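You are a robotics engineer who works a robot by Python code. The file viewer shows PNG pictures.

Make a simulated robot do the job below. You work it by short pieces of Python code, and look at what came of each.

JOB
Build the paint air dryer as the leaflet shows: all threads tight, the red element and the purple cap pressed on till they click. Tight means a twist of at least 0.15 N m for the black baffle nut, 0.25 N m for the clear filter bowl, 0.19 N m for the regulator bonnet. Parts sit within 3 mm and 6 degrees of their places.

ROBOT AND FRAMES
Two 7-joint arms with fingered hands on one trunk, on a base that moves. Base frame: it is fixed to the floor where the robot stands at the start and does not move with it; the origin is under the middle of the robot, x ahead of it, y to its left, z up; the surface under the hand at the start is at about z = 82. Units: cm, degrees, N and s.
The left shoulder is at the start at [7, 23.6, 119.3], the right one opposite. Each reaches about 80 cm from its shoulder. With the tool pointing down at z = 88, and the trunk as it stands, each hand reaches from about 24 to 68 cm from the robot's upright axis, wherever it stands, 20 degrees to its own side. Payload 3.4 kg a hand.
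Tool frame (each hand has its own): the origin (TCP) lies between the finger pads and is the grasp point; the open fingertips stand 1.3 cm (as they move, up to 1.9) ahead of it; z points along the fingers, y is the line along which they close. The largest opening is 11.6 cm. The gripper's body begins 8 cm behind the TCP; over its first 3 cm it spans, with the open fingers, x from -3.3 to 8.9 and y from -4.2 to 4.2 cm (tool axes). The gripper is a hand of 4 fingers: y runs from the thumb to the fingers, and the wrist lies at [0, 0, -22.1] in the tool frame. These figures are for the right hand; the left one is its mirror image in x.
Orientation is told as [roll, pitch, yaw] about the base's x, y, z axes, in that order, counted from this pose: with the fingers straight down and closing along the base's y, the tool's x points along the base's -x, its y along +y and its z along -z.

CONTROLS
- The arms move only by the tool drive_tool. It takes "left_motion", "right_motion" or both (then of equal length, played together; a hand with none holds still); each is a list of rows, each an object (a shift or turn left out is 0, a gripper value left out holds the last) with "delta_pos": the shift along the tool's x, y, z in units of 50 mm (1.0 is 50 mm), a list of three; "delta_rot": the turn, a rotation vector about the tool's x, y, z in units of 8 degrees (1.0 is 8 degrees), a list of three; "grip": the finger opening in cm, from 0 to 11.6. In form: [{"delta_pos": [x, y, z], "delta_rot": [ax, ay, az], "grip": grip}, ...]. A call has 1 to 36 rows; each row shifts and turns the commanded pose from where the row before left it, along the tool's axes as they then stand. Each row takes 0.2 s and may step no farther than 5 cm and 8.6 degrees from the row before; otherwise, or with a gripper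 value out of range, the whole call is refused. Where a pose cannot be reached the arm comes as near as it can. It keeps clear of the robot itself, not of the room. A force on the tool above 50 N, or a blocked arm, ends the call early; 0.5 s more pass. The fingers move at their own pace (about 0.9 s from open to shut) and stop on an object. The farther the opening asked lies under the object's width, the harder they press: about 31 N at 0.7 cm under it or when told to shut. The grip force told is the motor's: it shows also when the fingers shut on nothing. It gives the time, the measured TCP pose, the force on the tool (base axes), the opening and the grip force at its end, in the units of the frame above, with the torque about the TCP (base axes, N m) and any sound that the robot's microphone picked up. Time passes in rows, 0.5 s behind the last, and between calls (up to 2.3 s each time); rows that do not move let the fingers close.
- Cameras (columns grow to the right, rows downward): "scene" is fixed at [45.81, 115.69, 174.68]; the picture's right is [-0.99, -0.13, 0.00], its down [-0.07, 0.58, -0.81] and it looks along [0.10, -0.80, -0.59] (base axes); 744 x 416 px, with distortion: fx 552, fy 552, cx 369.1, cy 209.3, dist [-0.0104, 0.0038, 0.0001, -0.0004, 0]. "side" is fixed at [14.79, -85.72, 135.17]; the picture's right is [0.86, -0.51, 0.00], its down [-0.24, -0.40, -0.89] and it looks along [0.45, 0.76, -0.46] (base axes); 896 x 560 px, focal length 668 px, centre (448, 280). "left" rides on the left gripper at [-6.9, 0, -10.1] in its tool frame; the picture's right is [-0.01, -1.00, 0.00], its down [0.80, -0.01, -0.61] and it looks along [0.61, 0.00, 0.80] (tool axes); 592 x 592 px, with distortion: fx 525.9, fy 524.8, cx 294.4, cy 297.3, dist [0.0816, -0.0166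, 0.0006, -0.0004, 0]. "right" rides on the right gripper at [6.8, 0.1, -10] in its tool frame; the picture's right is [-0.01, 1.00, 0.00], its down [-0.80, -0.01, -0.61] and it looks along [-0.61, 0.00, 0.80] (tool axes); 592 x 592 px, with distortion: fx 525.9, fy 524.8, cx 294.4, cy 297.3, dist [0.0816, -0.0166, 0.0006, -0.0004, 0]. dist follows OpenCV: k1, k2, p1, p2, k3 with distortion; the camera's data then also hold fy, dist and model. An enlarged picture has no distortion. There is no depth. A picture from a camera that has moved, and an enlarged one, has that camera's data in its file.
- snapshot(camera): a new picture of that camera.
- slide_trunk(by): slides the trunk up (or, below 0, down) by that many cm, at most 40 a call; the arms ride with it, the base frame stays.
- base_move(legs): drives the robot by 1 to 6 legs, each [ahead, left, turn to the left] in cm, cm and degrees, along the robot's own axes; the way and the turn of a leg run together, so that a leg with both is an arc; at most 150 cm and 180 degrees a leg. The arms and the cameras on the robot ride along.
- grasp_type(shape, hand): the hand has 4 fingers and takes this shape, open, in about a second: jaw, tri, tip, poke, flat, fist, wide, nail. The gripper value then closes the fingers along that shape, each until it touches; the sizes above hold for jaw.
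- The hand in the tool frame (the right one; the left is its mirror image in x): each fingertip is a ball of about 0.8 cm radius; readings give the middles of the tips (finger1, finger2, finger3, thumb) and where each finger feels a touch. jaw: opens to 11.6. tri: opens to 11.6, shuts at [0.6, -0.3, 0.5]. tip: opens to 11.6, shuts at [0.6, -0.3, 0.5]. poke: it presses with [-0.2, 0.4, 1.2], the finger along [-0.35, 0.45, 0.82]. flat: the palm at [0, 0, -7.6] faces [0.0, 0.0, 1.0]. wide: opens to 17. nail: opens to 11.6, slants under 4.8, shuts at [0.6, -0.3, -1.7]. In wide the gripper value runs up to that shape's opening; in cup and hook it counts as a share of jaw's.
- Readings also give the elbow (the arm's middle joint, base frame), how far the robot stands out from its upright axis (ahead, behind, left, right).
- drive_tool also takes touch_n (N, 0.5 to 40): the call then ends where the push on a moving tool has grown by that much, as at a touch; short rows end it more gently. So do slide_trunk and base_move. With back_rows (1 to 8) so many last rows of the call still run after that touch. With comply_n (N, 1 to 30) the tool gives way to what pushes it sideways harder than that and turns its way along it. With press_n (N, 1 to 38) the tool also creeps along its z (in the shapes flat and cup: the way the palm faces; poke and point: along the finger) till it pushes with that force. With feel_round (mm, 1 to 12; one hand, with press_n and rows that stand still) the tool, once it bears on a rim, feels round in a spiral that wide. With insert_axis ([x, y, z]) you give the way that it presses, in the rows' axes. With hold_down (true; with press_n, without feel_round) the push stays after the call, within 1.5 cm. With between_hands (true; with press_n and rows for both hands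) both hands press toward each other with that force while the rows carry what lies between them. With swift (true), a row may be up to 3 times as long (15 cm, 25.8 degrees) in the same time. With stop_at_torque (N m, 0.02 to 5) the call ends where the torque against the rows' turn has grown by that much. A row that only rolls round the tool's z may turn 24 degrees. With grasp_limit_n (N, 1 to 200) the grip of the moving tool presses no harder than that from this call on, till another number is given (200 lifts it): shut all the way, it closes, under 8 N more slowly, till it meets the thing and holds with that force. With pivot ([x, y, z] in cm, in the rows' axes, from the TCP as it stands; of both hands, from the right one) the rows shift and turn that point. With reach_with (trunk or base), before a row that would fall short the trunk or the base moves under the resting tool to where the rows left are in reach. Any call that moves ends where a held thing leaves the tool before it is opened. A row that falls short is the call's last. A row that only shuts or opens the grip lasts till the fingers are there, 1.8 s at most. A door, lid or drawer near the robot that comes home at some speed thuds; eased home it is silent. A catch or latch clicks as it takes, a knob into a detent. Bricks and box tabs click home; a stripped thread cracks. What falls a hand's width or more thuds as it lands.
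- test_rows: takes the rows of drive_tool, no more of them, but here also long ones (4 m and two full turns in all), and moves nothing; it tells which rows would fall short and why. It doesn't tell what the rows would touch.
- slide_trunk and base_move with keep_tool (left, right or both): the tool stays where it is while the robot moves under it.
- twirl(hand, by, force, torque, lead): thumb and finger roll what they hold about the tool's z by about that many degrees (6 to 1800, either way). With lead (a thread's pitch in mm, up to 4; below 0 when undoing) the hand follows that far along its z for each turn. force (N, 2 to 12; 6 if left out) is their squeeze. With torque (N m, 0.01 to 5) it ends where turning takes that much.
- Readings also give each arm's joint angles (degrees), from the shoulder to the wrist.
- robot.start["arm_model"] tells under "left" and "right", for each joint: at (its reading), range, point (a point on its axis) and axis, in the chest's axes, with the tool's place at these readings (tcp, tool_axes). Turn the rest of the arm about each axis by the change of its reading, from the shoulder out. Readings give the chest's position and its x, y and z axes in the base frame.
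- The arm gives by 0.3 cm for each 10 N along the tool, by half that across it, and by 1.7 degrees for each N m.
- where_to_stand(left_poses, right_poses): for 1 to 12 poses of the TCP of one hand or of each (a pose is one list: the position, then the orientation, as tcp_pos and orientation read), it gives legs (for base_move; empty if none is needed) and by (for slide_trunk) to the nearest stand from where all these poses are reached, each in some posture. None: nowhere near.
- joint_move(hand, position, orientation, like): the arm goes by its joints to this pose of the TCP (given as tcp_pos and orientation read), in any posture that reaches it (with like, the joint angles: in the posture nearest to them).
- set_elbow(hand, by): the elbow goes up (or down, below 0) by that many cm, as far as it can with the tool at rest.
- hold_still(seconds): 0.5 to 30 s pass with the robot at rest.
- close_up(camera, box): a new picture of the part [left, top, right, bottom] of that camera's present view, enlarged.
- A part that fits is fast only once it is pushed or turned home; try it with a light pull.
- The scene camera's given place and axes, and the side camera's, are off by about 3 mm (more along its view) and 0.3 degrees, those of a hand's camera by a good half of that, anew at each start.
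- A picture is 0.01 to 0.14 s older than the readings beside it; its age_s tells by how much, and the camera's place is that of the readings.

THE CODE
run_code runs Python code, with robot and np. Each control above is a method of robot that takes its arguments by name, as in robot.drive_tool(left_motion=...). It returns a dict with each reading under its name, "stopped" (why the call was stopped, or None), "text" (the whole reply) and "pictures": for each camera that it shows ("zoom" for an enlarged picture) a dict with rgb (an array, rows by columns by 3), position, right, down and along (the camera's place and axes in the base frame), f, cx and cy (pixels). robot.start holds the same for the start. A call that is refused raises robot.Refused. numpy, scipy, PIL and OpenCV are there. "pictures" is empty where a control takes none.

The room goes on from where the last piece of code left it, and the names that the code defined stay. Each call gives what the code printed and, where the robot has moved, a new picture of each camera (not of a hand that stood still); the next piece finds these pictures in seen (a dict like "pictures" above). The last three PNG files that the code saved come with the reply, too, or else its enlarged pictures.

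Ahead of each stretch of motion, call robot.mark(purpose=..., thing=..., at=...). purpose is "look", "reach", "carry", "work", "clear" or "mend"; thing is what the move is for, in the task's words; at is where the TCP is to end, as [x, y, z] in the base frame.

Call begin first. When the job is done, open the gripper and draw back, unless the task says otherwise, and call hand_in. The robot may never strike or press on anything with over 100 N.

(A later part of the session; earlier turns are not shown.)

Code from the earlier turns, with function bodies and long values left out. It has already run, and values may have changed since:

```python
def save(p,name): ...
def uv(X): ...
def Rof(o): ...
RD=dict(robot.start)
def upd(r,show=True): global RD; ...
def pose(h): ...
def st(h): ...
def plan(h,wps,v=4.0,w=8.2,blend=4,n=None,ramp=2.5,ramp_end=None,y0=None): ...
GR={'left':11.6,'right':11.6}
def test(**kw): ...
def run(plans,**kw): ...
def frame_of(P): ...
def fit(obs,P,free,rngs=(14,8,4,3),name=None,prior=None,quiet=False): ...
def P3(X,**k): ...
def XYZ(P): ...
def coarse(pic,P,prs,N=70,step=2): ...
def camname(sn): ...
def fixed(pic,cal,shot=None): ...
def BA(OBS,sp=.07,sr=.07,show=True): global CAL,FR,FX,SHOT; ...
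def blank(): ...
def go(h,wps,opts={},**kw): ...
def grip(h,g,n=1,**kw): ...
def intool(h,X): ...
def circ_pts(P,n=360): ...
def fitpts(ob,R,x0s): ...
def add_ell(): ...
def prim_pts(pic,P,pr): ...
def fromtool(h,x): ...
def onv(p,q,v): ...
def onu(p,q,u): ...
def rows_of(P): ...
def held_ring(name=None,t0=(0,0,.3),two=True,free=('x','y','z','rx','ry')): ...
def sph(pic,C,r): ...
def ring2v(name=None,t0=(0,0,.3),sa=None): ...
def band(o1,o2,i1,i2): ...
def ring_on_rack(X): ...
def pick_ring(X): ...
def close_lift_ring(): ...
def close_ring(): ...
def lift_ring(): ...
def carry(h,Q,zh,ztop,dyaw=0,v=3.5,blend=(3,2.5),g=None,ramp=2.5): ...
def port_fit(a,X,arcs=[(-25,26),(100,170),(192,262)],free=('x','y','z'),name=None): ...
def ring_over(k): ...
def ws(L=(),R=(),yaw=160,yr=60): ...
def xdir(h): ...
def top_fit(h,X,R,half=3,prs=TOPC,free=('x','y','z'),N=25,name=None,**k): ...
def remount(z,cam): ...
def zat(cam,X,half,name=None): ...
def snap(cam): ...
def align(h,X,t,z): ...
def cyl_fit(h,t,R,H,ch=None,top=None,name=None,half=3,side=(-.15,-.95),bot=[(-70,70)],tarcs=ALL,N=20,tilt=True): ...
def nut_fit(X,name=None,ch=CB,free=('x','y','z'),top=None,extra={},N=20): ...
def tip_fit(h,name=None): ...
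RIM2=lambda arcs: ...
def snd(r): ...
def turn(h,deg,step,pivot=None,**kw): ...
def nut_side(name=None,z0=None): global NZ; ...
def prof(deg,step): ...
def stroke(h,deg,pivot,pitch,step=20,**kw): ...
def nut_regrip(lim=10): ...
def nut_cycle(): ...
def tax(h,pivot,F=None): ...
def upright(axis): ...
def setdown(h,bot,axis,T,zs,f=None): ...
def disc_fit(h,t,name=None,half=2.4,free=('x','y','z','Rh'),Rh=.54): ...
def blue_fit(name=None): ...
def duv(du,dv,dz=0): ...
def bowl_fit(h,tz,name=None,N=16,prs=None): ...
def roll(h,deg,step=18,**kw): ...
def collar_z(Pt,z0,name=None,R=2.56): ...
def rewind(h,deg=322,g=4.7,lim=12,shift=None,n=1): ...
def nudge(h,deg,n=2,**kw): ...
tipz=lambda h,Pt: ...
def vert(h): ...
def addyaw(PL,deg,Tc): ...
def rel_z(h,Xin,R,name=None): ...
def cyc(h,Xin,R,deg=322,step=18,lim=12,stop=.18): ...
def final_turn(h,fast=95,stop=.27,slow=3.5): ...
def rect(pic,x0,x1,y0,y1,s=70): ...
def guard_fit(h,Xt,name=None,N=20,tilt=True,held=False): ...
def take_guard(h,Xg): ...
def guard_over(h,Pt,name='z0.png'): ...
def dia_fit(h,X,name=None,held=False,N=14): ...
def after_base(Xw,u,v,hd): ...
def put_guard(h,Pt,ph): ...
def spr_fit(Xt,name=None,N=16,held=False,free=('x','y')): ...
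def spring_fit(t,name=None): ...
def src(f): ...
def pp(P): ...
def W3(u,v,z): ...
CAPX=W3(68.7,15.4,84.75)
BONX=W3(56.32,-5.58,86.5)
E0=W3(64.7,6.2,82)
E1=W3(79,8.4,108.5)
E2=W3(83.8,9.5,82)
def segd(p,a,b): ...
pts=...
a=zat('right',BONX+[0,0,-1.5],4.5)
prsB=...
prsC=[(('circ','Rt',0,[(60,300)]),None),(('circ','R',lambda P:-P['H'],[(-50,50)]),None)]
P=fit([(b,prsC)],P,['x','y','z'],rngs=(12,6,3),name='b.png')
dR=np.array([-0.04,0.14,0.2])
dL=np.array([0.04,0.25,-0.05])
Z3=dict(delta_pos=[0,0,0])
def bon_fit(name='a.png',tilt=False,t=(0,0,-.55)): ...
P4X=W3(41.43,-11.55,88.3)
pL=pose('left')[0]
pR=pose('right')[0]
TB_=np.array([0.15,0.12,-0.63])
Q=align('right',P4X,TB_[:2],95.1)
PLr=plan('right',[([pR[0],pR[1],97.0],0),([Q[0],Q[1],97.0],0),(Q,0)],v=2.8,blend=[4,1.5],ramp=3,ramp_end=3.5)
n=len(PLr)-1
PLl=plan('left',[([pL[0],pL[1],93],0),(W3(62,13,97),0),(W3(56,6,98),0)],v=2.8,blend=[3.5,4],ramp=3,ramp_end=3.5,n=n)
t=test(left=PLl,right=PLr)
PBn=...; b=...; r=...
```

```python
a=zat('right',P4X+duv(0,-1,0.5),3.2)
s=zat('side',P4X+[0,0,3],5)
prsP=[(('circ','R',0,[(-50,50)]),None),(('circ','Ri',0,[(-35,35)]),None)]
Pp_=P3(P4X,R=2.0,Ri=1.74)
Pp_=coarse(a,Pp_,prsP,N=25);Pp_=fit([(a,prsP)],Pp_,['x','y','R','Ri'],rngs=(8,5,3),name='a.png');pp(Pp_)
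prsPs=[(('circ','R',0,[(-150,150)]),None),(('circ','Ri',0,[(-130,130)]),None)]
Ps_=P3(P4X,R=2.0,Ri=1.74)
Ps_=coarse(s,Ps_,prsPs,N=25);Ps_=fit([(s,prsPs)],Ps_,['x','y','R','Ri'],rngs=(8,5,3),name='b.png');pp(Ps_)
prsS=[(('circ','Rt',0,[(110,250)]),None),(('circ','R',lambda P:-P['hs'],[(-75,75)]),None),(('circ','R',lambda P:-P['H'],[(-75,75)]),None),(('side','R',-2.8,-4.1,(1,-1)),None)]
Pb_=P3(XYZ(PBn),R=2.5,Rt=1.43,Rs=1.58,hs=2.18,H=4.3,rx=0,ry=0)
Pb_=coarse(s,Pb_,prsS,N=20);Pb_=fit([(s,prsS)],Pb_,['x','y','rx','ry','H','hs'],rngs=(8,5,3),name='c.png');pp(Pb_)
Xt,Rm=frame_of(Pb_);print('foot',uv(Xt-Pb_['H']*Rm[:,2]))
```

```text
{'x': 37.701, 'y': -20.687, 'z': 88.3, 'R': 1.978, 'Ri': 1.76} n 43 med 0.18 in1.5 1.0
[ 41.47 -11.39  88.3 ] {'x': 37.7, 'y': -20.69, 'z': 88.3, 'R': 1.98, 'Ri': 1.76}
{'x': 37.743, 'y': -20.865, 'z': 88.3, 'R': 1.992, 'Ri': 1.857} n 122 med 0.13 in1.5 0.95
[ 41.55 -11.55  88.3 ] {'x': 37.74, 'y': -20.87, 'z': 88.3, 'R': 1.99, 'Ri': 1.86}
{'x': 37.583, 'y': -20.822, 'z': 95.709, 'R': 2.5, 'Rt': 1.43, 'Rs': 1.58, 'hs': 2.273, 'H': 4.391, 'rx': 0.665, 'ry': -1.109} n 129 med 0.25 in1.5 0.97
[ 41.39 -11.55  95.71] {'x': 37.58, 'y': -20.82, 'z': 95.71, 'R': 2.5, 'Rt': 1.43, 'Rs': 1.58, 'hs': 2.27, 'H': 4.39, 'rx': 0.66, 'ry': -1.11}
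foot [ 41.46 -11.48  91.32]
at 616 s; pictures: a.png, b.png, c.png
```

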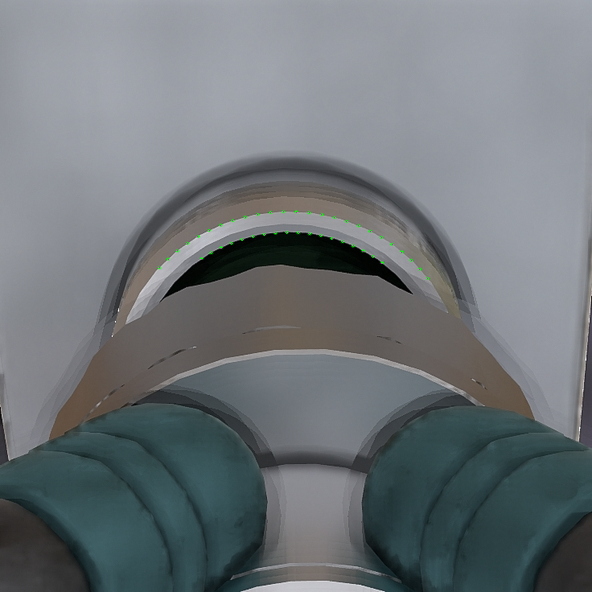

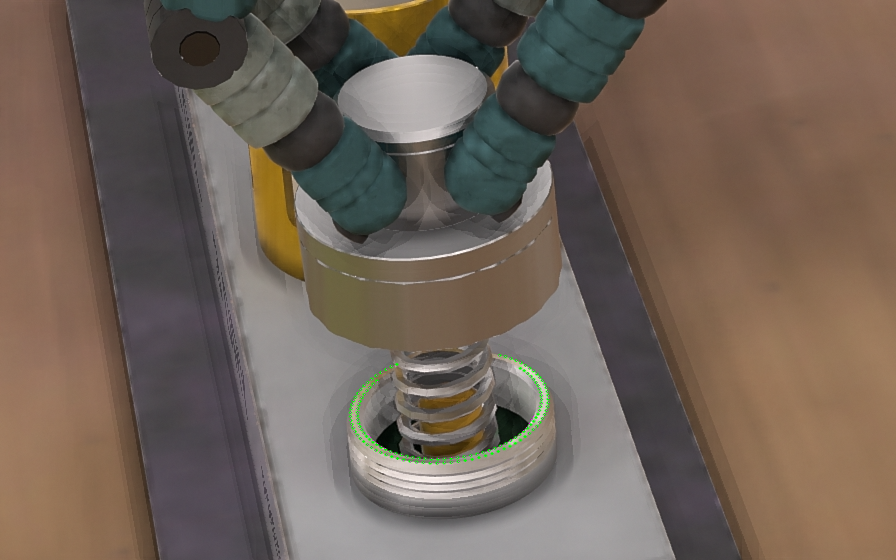

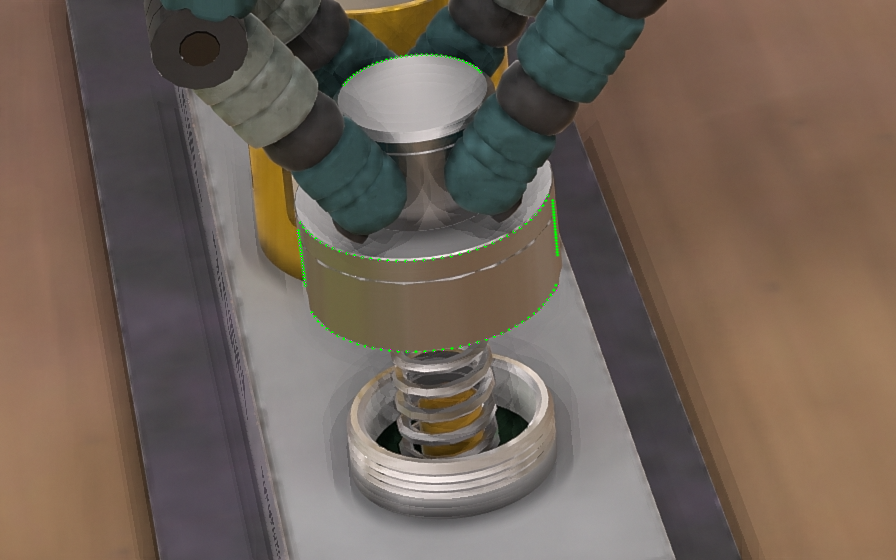

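```python
p=pose('right')[0]
Q=p+duv(0.11,-0.05,0);Q[2]=92.45
robot.mark(purpose='carry',thing='regulator bonnet',at=[float(x) for x in Q])
r=go('right',[(np.r_[Q[:2],94.3],0),(Q,0)],opts=dict(touch_n=3),v=.5,blend=.4,ramp=1.5)
def look_bon(zf):
    a=zat('right',P4X+duv(0,-1,0.5),3.2);save(a,'a.png')
    s=zat('side',P4X+[0,0,2],4.5)
    X=fromtool('right',[.12,.12,-.66])+duv(.08,-.19,0)
    Pb_=P3(X,R=2.5,Rt=1.43,Rs=1.58,hs=2.27,H=4.39,rx=0,ry=0)
    Pb_=coarse(s,Pb_,prsS,N=14);Pb_=fit([(s,prsS)],Pb_,['x','y','rx','ry'],rngs=(8,5,3),name='b.png');pp(Pb_)
    Xt,Rm=frame_of(Pb_);print('foot',uv(Xt-Pb_['H']*Rm[:,2]),'port 41.55 -11.55')
look_bon(0)
```

```text
right t 617.8 p [ 37.79 -20.85  92.53] uv [ 41.59 -11.52] o [-0.1, 0.3, 75.2] F [0.2, -0.2, 0.1] T [0.01, 0.0, 0.0] open 0.8 11.9 q [77.2, 40.5, -84.9, 117.2, 79.4, -91.5, -143.2] stopped None
   err [-0.01 -0.25  0.08] rows 7
{'x': 37.722, 'y': -20.926, 'z': 93.19, 'R': 2.5, 'Rt': 1.43, 'Rs': 1.58, 'hs': 2.27, 'H': 4.39, 'rx': -0.231, 'ry': -3.224} n 127 med 0.33 in1.5 0.93
[ 41.54 -11.61  93.19] {'x': 37.72, 'y': -20.93, 'z': 93.19, 'R': 2.5, 'Rt': 1.43, 'Rs': 1.58, 'hs': 2.27, 'H': 4.39, 'rx': -0.23, 'ry': -3.22}
foot [ 41.79 -11.57  88.81] port 41.55 -11.55
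at 618 s; pictures: scene, right, side, a.png, b.png
```

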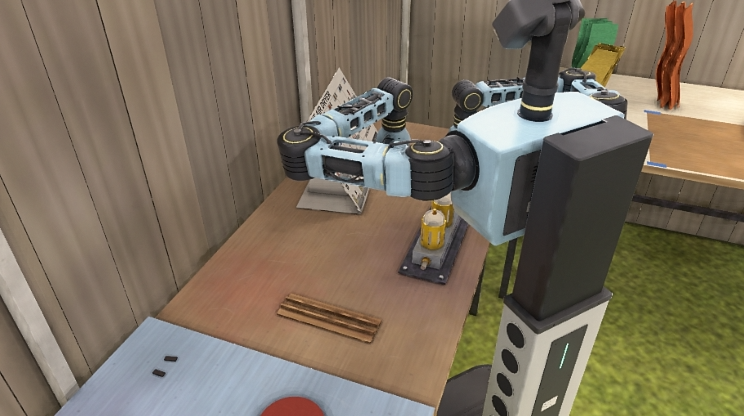

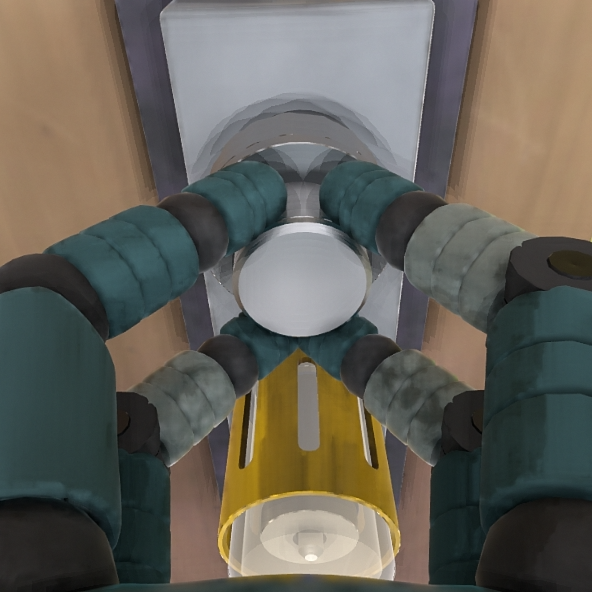

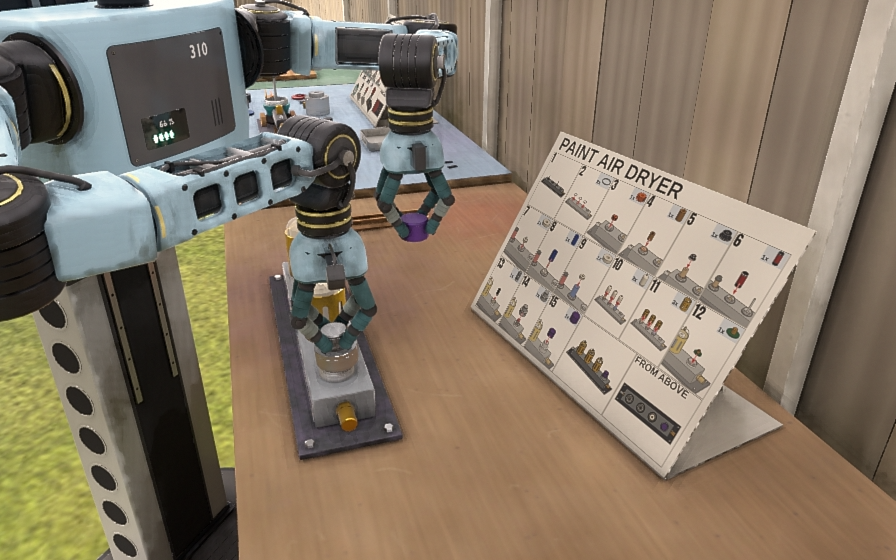

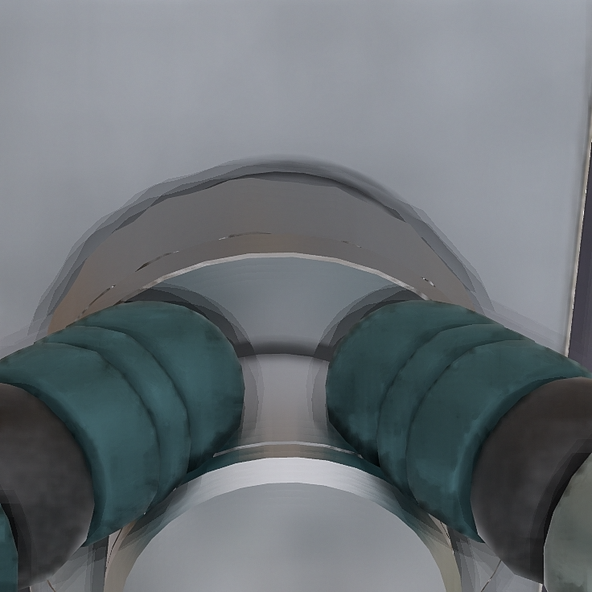

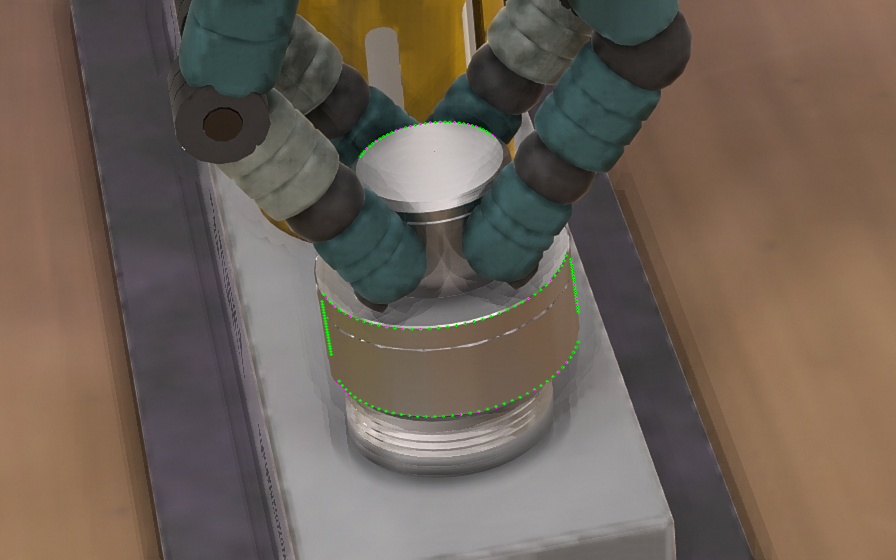

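```python
r=upd(robot.hold_still(seconds=0.6));print(r['text'][:1500])
PBn2=bon_fit(name='c.png',tilt=True,t=(.12,.15,-.66))
look_bon(0)
```

```text
clock: 618.4
left_tcp_pos: [55.67, -7.18, 97.94]
left_orientation: [0.0, 0.0, 76.2]
left_force: [0.0, 0.0, 0.3]
left_mean force: [-0.24, 0.09, -0.19]
left_wrist_torque: [0.0, -0.01, -0.01]
left_opening: 1.85
left_gripper_force: 8.5
left_shape: jaw
left_fingertips: [[-1.9, 1.35, 0.3], [1.84, 1.86, 0.46], [1.84, -1.96, 0.45], [-1.91, -1.31, 0.27]]
left_touch: [[-1.53, 1.22, 0.55], [1.7, 1.56, 0.46], [1.66, -1.62, 0.4], [-1.51, -1.19, 0.73]]
left_joint angles: [83.2, 44.2, -81.1, 120.2, 87.7, -96.0, -64.3]
left_elbow: [72.47, 18.19, 117.21]
right_tcp_pos: [37.8, -20.84, 92.52]
right_orientation: [-0.2, 0.3, 75.4]
right_force: [-0.3, -0.5, 0.2]
right_mean force: [-0.17, -0.07, -0.61]
right_wrist_torque: [0.0, -0.01, 0.01]
right_opening: 0.8
right_gripper_force: 11.2
right_shape: jaw
right_fingertips: [[1.91, 1.29, 0.41], [-1.93, 0.74, 0.29], [-1.85, -0.5, 0.27], [1.91, -0.93, 0.29]]
right_touch: [[1.36, 1.13, 0.44], -, [-1.57, -0.11, 0.32], [1.51, -0.62, 0.31]]
right_joint angles: [77.2, 40.5, -84.9, 117.2, 79.4, -91.5, -143.2]
right_elbow: [8.29, -29.15, 114.52]
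trunk travel left (down, up): [-69.7, 24.3]
robot x, y, heading: [23.17, 17.26, -54.0]
stands out: [46.3, 26.3, 47.1, 45.4]
chest position: [23.14, 16.97, 119.3]
chest axes: [[0.5887, -0.8083, -0.0028], [0.8083, 0.5887, -0.0001], [0.0017, -0.0022, 1.0]]
{'x': 37.609, 'y': -20.902, 'z': 93.181, 'R': 2.5, 'Rt': 1.43, 'Rs': 1.58, 'hs': 2.18, 'H': 4.35, 'rx': 0.017, 'ry': -2.281} n 116 med 0.19 in1.5 0.87
[ 41.43 -11.62  93.18] {'x': 37.61, 'y': -20.9, 'z': 93.18, 'R': 2.5, 'Rt': 1.43, 'Rs': 1.58, 'hs': 2.18, 'H': 4.35, 'rx': 0.02, 'ry': -2.28}
 top in tool [ 0.11  0.17 -0.66] foot [0.04 0.01 3.69] [ 41.6  -11.58  88.83]
{'x': 37.735, 'y': -20.925, 'z': 93.18, 'R': 2.5, 'Rt': 1.43, 'Rs': 1.58, 'hs': 2.27, 'H': 4.39, 'rx': -0.218, 'ry': -3.082} n 129 med 0.36 in1.5 0.91
[ 41.56 -11.61  93.18] {'x': 37.74, 'y': -20.93, 'z': 93.18, 'R': 2.5, 'Rt': 1.43, 'Rs': 1.58, 'hs': 2.27, 'H': 4.39, 'rx': -0.22, 'ry': -3.08}
foot [ 41.79 -11.57  88.8 ] port 41.55 -11.55
at 618 s; pictures: scene, side, c.png, a.png, b.png
```

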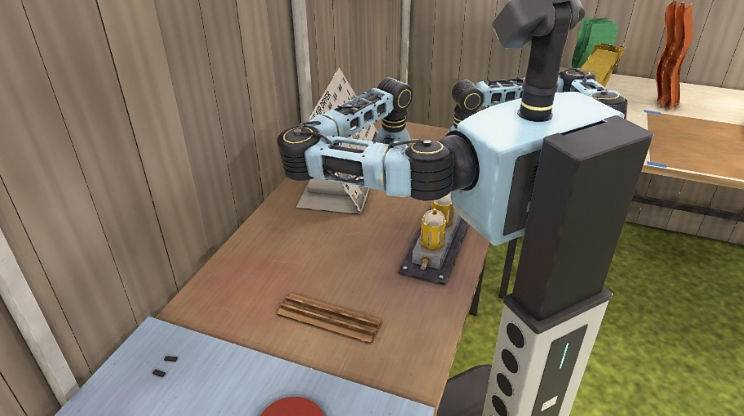

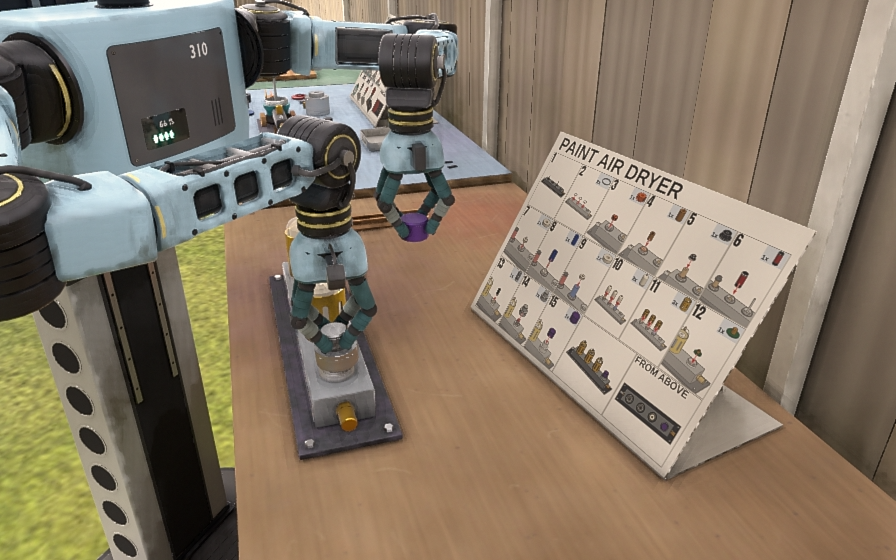

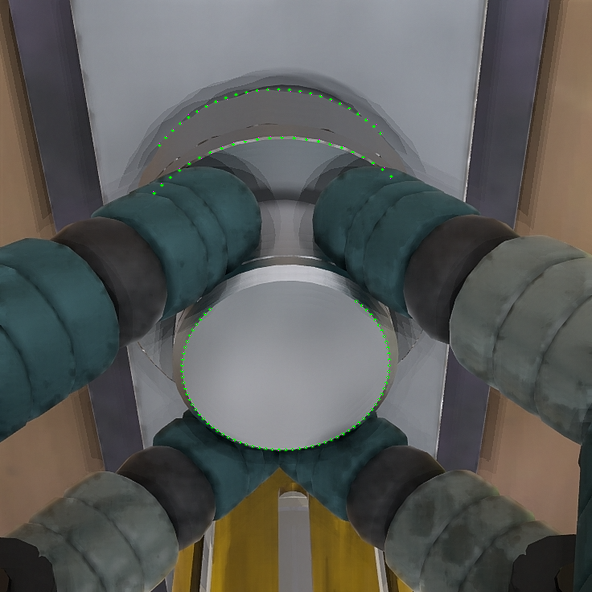

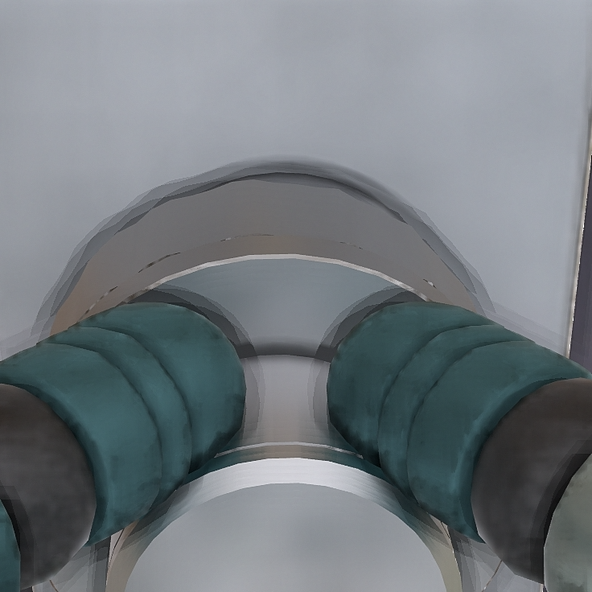

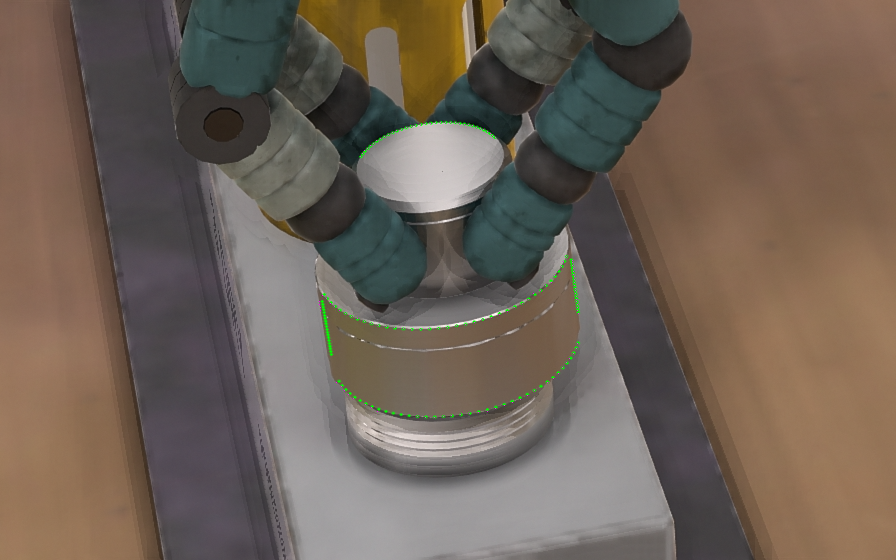

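```python
Xt,Rm=frame_of({**PBn2,'rx':-0.1,'ry':-2.65})
foot=Xt-4.35*Rm[:,2];print(uv(foot),Rm[:,2])
T=foot+duv(-0.19,0.09,0)
FOOT_T=intool('right',foot);AX_T=pose('right')[1].T@Rm[:,2]
PL=setdown('right',foot,Rm[:,2],T[:2],[88.75,88.6,88.42,88.25,88.1,87.95,87.8,87.65,87.5],f=[.5])
robot.mark(purpose='carry',thing='regulator bonnet',at=[float(x) for x in PL[5][0]])
r=run({'right':PL},touch_n=3)
print('foot',uv(fromtool('right',FOOT_T)),r.get('right_touch'))
PBn3=bon_fit(name='c.png',tilt=True,t=(.12,.15,-.66))
look_bon(0)
```

```text
[ 41.63 -11.58  88.84] [-0.05  0.    1.  ]
right t 621.0 p [ 37.85 -20.65  91.36] uv [ 41.61 -11.32] o [2.5, 0.7, 75.4] F [-1.2, 0.2, -1.0] T [-0.03, -0.01, 0.06] open 0.81 11.9 q [76.5, 38.3, -86.2, 114.5, 79.3, -92.6, -143.5] stopped stopped in row 9 (right hand): the force on the tool changed by as much as was asked; the commanded pose now lies on the row's line, as far along as the tool got
   err [0.04 0.06 0.18] rows 9
foot [ 41.46 -11.4   87.68] [[1.37, 1.15, 0.28], [-1.62, 0.4, 0.15], [-1.49, -0.18, 0.35], [1.54, -0.54, 0.31]]
{'x': 37.661, 'y': -20.692, 'z': 92.02, 'R': 2.5, 'Rt': 1.43, 'Rs': 1.58, 'hs': 2.18, 'H': 4.35, 'rx': 0.103, 'ry': -0.411} n 115 med 0.16 in1.5 0.9
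[ 41.43 -11.4   92.02] {'x': 37.66, 'y': -20.69, 'z': 92.02, 'R': 2.5, 'Rt': 1.43, 'Rs': 1.58, 'hs': 2.18, 'H': 4.35, 'rx': 0.1, 'ry': -0.41}
 top in tool [ 0.1   0.2  -0.65] foot [ 0.03 -0.02  3.69] [ 41.46 -11.39  87.67]
{'x': 37.726, 'y': -20.891, 'z': 92.026, 'R': 2.5, 'Rt': 1.43, 'Rs': 1.58, 'hs': 2.27, 'H': 4.39, 'rx': 0.277, 'ry': 0.364} n 130 med 0.31 in1.5 0.95
[ 41.54 -11.58  92.03] {'x': 37.73, 'y': -20.89, 'z': 92.03, 'R': 2.5, 'Rt': 1.43, 'Rs': 1.58, 'hs': 2.27, 'H': 4.39, 'rx': 0.28, 'ry': 0.36}
foot [ 41.51 -11.56  87.64] port 41.55 -11.55
at 621 s; pictures: scene, right, side, c.png, a.png, b.png
```

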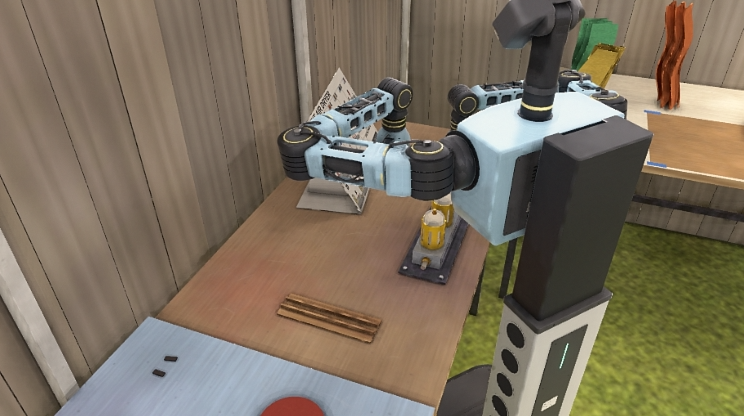

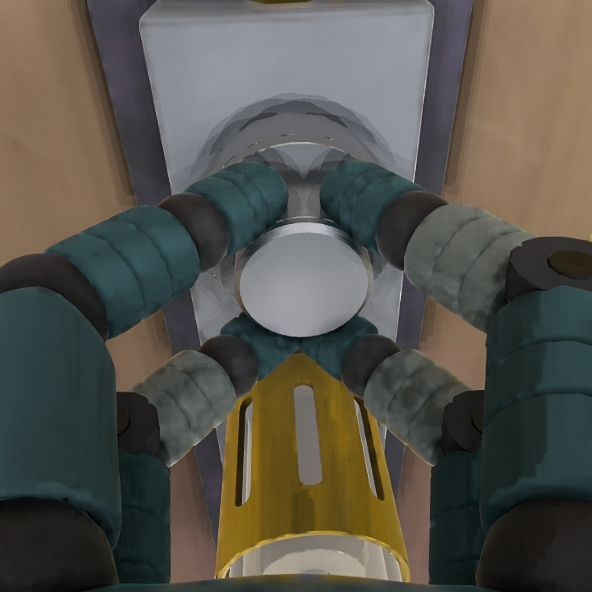

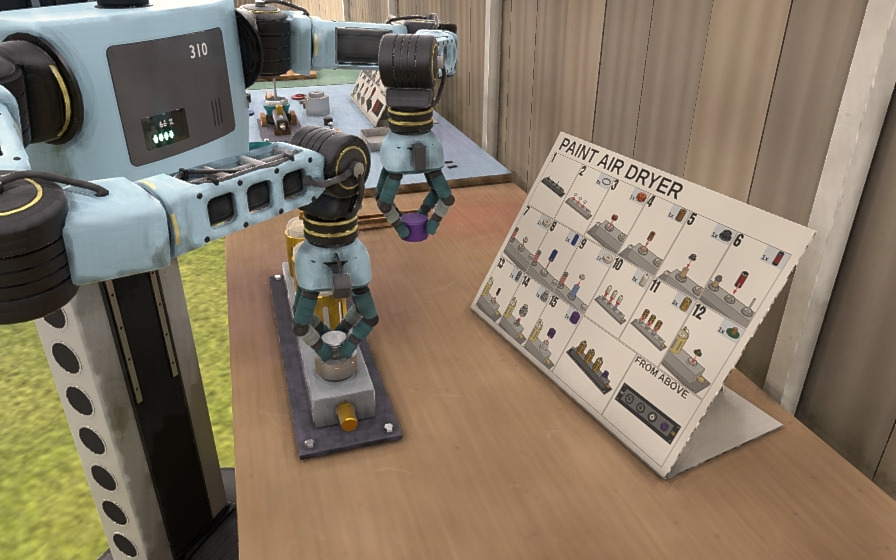

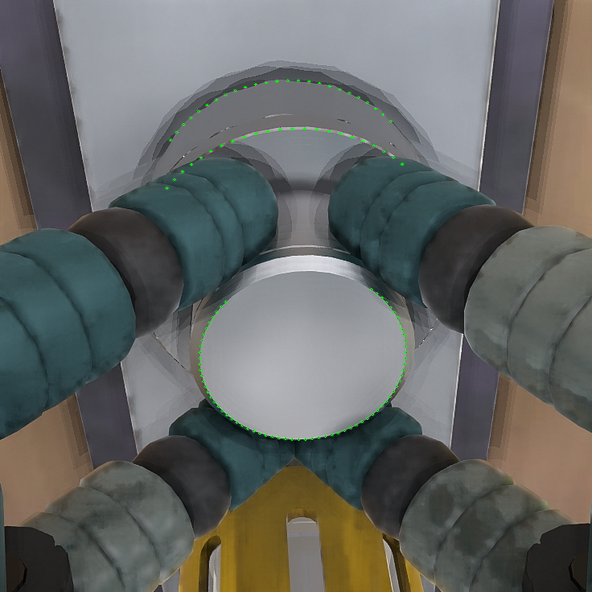

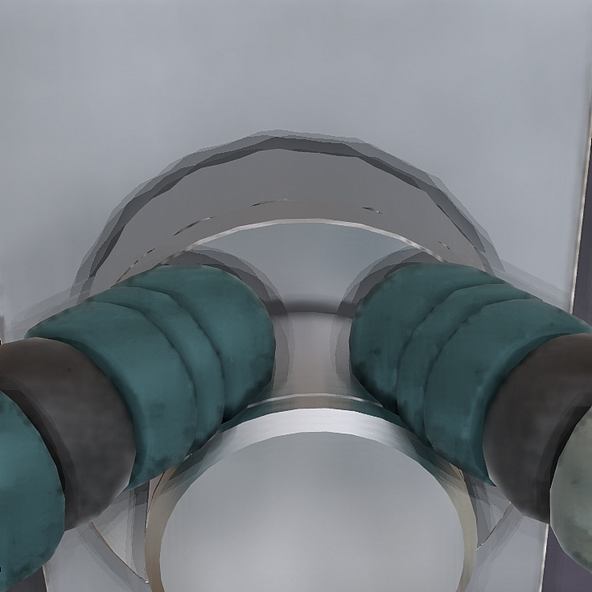

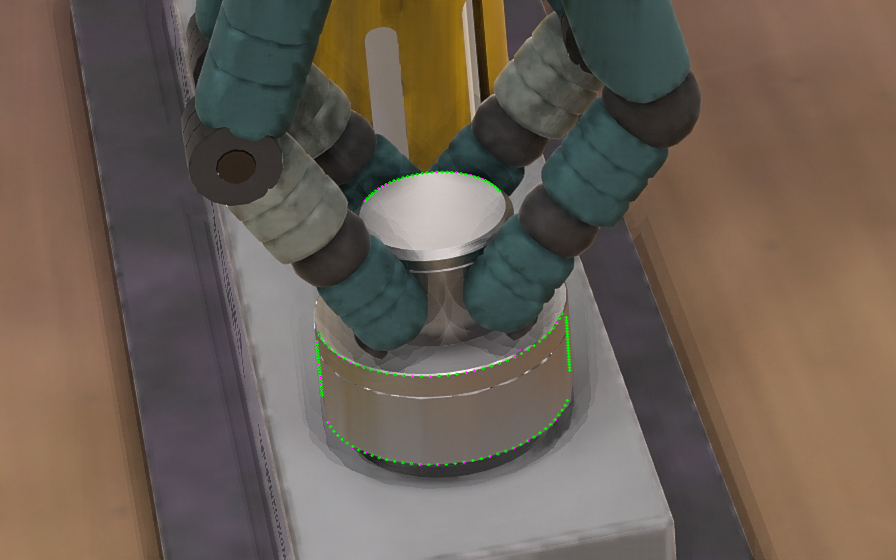

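```python
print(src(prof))
p,R_=pose('right')
ax=R_.T@np.array([0,0,-1.]);print(ax)
piv=[0.08,0.15,0.4]
steps=[3,6]+[8.4]*32+[6,3]
rows=[dict(delta_rot=[float(x) for x in ax*s_/8]) for s_ in steps]
robot.mark(purpose='work',thing='regulator bonnet',at=[float(x) for x in p-[0,0,.16]])
y0=RD['right_joint angles'][6]
r=upd(robot.drive_tool(right_motion=rows,pivot=piv,press_n=3,stop_at_torque=0.15))
st('right');print('dq7',RD['right_joint angles'][6]-y0,r.get('right_touch'),snd(r));print(r['text'][-500:])
s=zat('side',P4X+[0,0,2],4.5);save(s,'b.png')
```

```text
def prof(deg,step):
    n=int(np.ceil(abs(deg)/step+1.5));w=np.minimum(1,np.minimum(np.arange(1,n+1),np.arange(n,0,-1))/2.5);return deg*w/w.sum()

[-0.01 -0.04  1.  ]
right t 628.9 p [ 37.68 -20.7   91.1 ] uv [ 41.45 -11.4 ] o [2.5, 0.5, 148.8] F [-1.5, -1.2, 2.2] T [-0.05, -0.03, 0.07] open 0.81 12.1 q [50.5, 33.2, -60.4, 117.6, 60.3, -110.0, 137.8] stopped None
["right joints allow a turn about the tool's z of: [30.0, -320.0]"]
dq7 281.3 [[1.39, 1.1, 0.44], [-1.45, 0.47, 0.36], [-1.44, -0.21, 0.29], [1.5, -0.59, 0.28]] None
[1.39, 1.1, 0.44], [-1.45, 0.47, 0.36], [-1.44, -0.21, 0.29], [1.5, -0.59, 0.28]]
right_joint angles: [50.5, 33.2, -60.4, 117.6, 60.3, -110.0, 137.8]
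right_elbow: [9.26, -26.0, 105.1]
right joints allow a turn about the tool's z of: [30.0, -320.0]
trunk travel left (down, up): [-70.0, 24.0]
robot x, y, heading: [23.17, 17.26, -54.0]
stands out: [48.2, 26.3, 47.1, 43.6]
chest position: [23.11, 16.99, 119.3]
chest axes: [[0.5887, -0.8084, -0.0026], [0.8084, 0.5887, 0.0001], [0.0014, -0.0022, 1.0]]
at 629 s; pictures: scene, right, side, b.png
```

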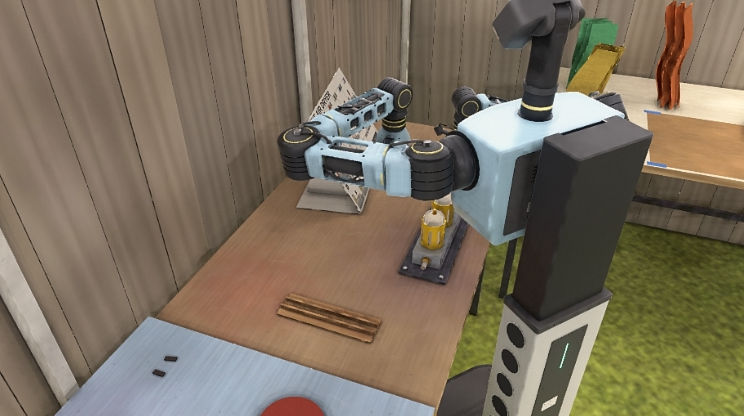

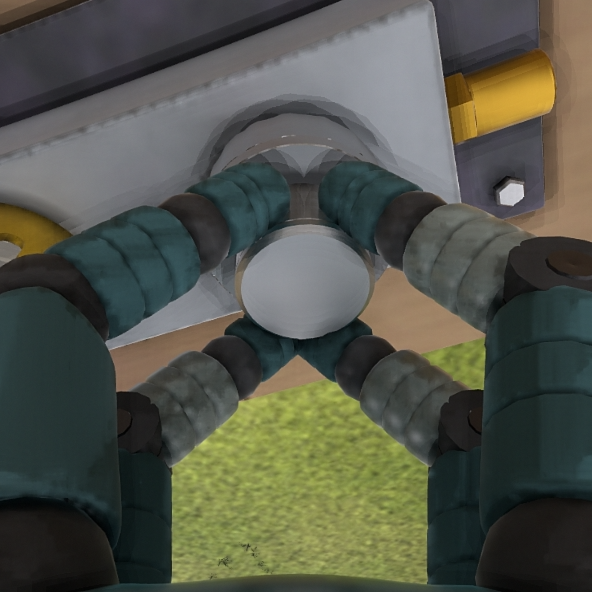

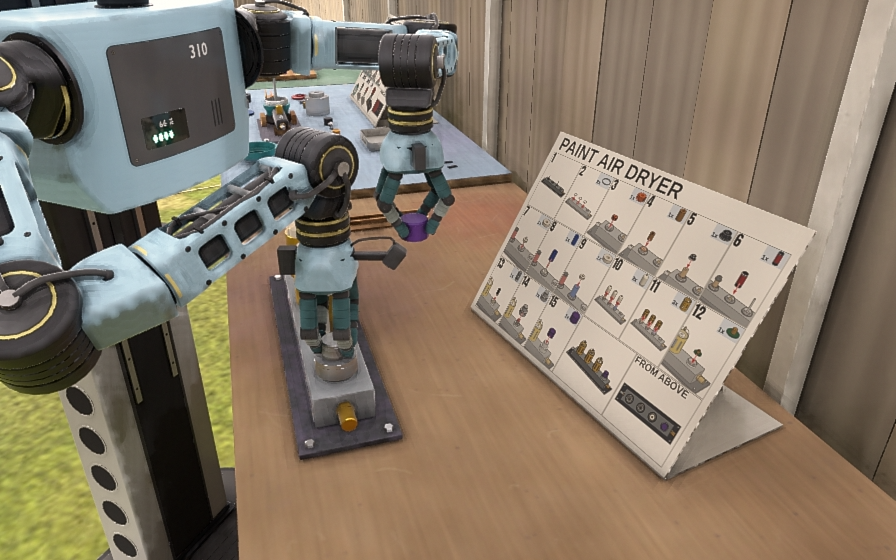

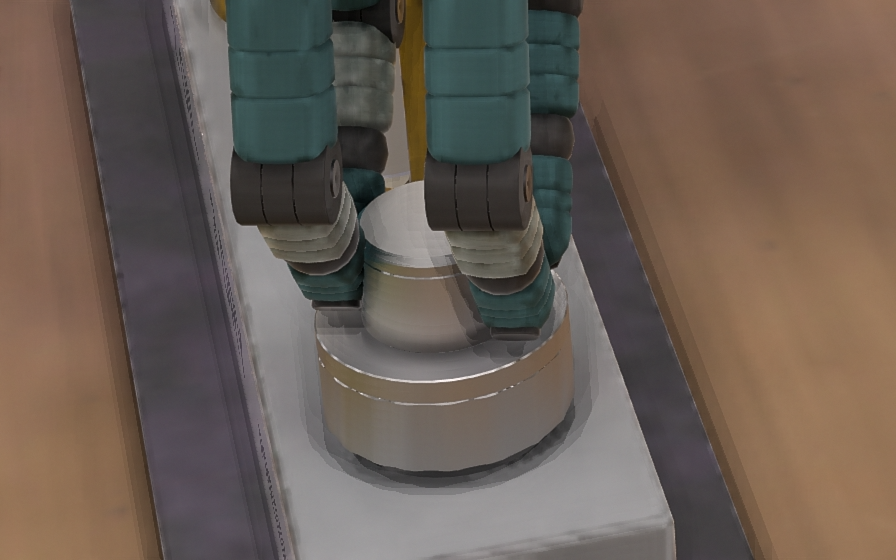

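```python
p,R_=pose('right')
yaw=RD['right_orientation'][2]
Q=W3(41.47,-11.47,91.22)
R1=Rof([0,0,yaw+6])
row1=rows_of([(p,R_,2.8),(Q,R1,2.8)])
rows=[dict(delta_pos=[0,0,0],grip=2.8)]+row1+[dict(delta_rot=[0,0,float(a_/8)]) for a_ in prof(-297,23)]
print(robot.test_rows(right_motion=rows)['text'][:200])
robot.mark(purpose='work',thing='regulator bonnet',at=[float(x) for x in Q])
r=upd(robot.drive_tool(right_motion=rows));GR['right']=2.8;st('right');print(r.get('right_touch'),snd(r),RD['right_elbow'])
def bon_fit2(name='a.png',X=None):
    X=fromtool('right',(0,0,-.62)) if X is None else X;a=zat('right',X+[0,0,-1.5],4.5)
    P=P3(X,R=2.5,Rt=1.43,Rs=1.58,hs=2.2,H=4.33,rx=0,ry=0)
    prs=[(('circ','Rt',0,[(40,320)]),None),(('circ','R',lambda P:-P['hs'],[(-35,35),(75,100),(260,285)]),None),(('circ','R',lambda P:-P['H'],[(-50,50)]),None)]
    P=coarse(a,P,prs[:2],N=24);P=fit([(a,prs)],P,['x','y','z'],rngs=(10,6,3),name=name);pp(P)
    print(' top in tool',intool('right',XYZ(P)));return P
PBn=bon_fit2()
def side_bon(name='b.png',z=91.8):
    s=zat('side',P4X+[0,0,1.5],4.5)
    prs=[(('circ','R',lambda P:-P['hs'],[(-75,75)]),None),(('circ','R',lambda P:-P['H'],[(-60,60)]),None),(('side','R',-2.8,-4.1,(1,-1)),None)]
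    Pb_=P3(W3(41.55,-11.55,z),R=2.5,Rt=1.43,Rs=1.58,hs=2.27,H=4.39,rx=0,ry=0)
    Pb_=fit([(s,prs[:1])],Pb_,['z'],rngs=(16,8),quiet=True)
    Pb_=fit([(s,prs)],Pb_,['x','z'],rngs=(6,4,3),name=name);pp(Pb_);return Pb_
_=side_bon()
```

```text
every row is in reach
right fingertips at the last pose, as now bent (base frame): [[36.4, -22.5, 90.7], [37.1, -18.7, 90.9], [38.0, -18.7, 90.8], [38.6, -22.5, 90.8]]
right t 633.6 p [ 37.69 -20.68  91.12] uv [ 41.46 -11.38] o [-0.1, 0.4, 91.8] F [0.2, -0.6, 0.6] T [0.01, 0.01, 0.03] open 2.97 0.1 q [77.0, 40.6, -87.3, 117.2, 78.2, -89.4, -159.4] stopped None
["right joints allow a turn about the tool's z of: [340.0, -10.0]"]
None None [8.31, -29.3, 114.36]
{'x': 37.613, 'y': -20.831, 'z': 91.786, 'R': 2.5, 'Rt': 1.43, 'Rs': 1.58, 'hs': 2.2, 'H': 4.33, 'rx': 0.0, 'ry': 0.0} n 123 med 0.36 in1.5 0.92
[ 41.42 -11.55  91.79] {'x': 37.61, 'y': -20.83, 'z': 91.79, 'R': 2.5, 'Rt': 1.43, 'Rs': 1.58, 'hs': 2.2, 'H': 4.33, 'rx': 0.0, 'ry': 0.0}
 top in tool [ 0.15  0.08 -0.66]
{'x': 37.707, 'y': -20.865, 'z': 91.851, 'R': 2.5, 'Rt': 1.43, 'Rs': 1.58, 'hs': 2.27, 'H': 4.39, 'rx': 0.0, 'ry': 0.0} n 86 med 0.43 in1.5 0.85
[ 41.52 -11.56  91.85] {'x': 37.71, 'y': -20.86, 'z': 91.85, 'R': 2.5, 'Rt': 1.43, 'Rs': 1.58, 'hs': 2.27, 'H': 4.39, 'rx': 0.0, 'ry': 0.0}
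at 634 s; pictures: scene, right, side, a.png, b.png
```

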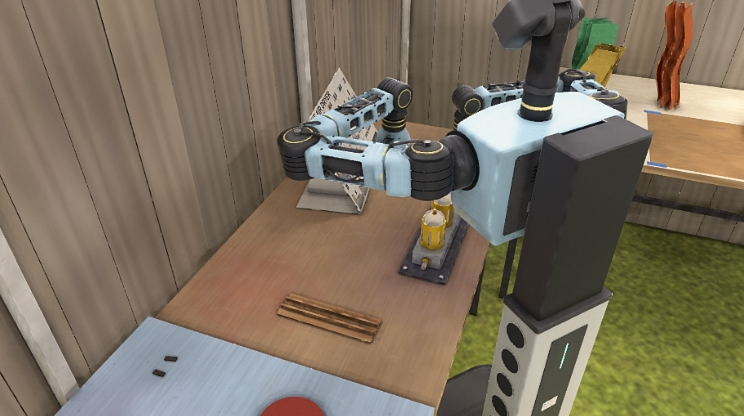

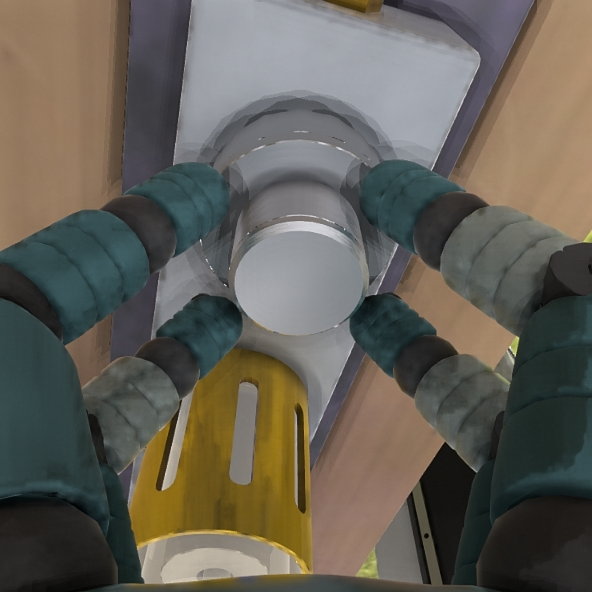

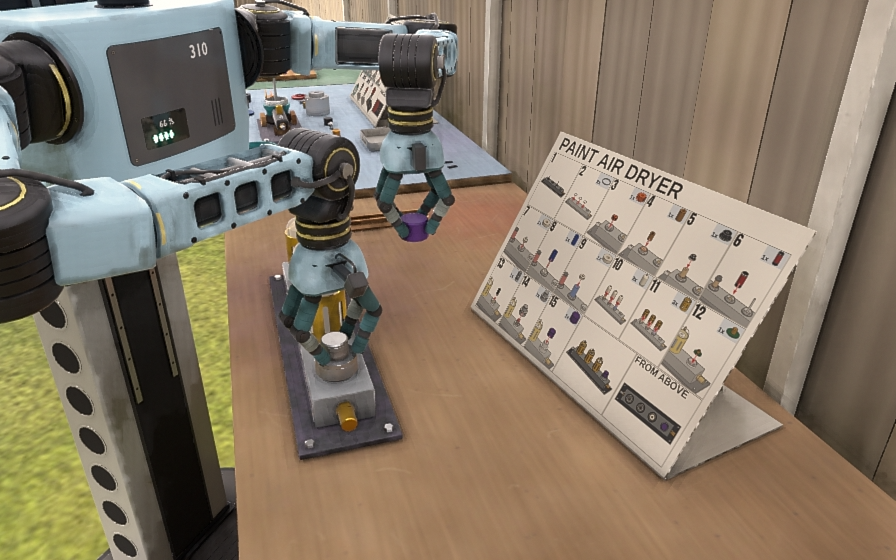

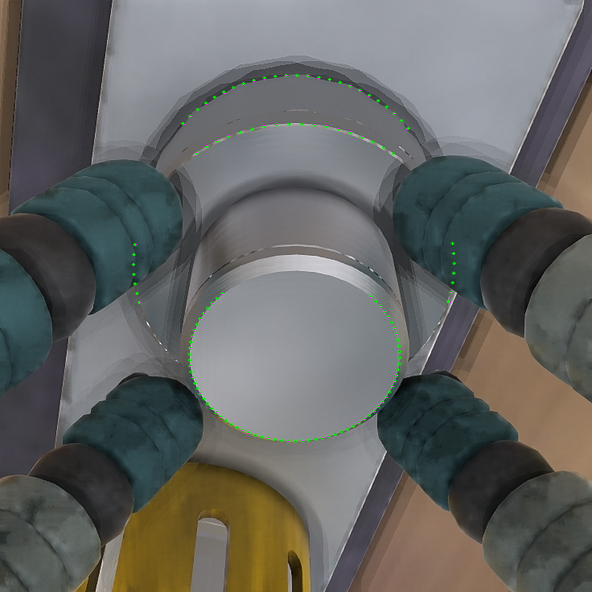

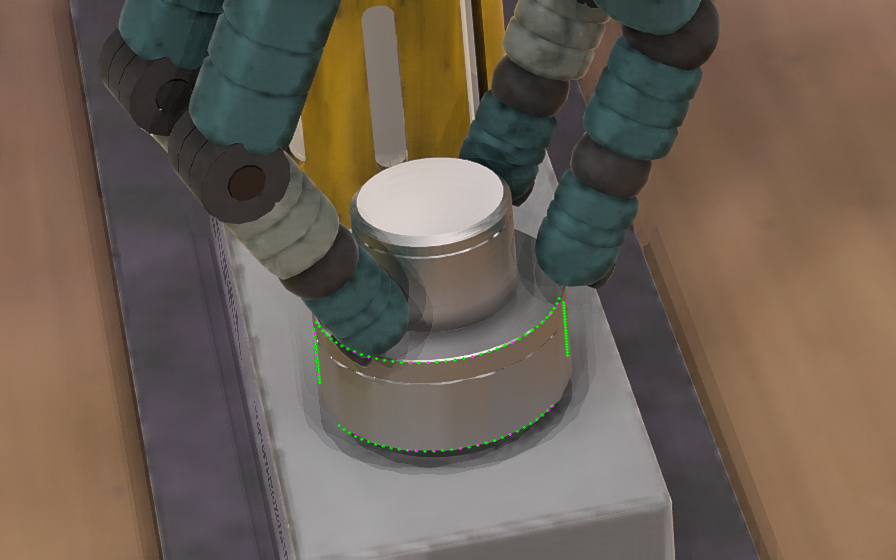

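```python
p=pose('right')[0]
robot.mark(purpose='work',thing='regulator bonnet',at=[float(x) for x in p-[0,0,.15]])
r=upd(robot.drive_tool(right_motion=[dict(delta_pos=[0.10/5,0.06/5,-0.04/5],grip=0),dict(delta_pos=[0,0,0]),dict(delta_pos=[0,0,0])],grasp_limit_n=10));GR['right']=0
st('right');print(r.get('right_touch'),RD['right_fingertips'])
r=roll('right',322,18,press_n=3,stop_at_torque=0.16)
print(r.get('right_touch'),RD['right_fingertips'])
_=side_bon(z=91.68)
```

```text
right t 634.8 p [ 37.47 -20.75  91.25] uv [ 41.26 -11.5 ] o [-0.1, 0.4, 91.8] F [0.3, 0.7, 1.0] T [-0.02, 0.05, -0.01] open 1.06 0.2 q [77.0, 40.8, -87.3, 117.3, 78.2, -89.4, -159.4] stopped None
[[1.32, 0.99, 0.54], [-1.39, 0.72, 0.49], [-1.21, -0.67, 0.52], [1.2, -1.14, 0.35]] [[1.88, 1.48, 0.44], [-1.95, 1.18, 0.5], [-1.94, -0.94, 0.5], [1.93, -1.52, 0.47]]
 roll 322 t 639.5 dq7 312.6 q7 153.2 uv [ 41.28 -11.42  90.89] dz -0.36 o [0.1, 0.1, 130.0] F [-1.1, 0.7, 0.8] T [-0.04, -0.02, 0.02] elbow z 103.38 None []
[[1.47, 1.0, 0.36], [-1.38, 0.62, 0.36], [-1.41, -0.43, 0.44], [1.53, -0.86, 0.31]] [[1.89, 1.2, 0.46], [-1.92, 0.81, 0.31], [-1.96, -0.67, 0.42], [1.9, -1.07, 0.29]]
{'x': 37.744, 'y': -20.865, 'z': 91.665, 'R': 2.5, 'Rt': 1.43, 'Rs': 1.58, 'hs': 2.27, 'H': 4.39, 'rx': 0.0, 'ry': 0.0} n 99 med 0.65 in1.5 0.68
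[ 41.55 -11.55  91.67] {'x': 37.74, 'y': -20.86, 'z': 91.67, 'R': 2.5, 'Rt': 1.43, 'Rs': 1.58, 'hs': 2.27, 'H': 4.39, 'rx': 0.0, 'ry': 0.0}
at 639 s; pictures: scene, right, side, b.png
```

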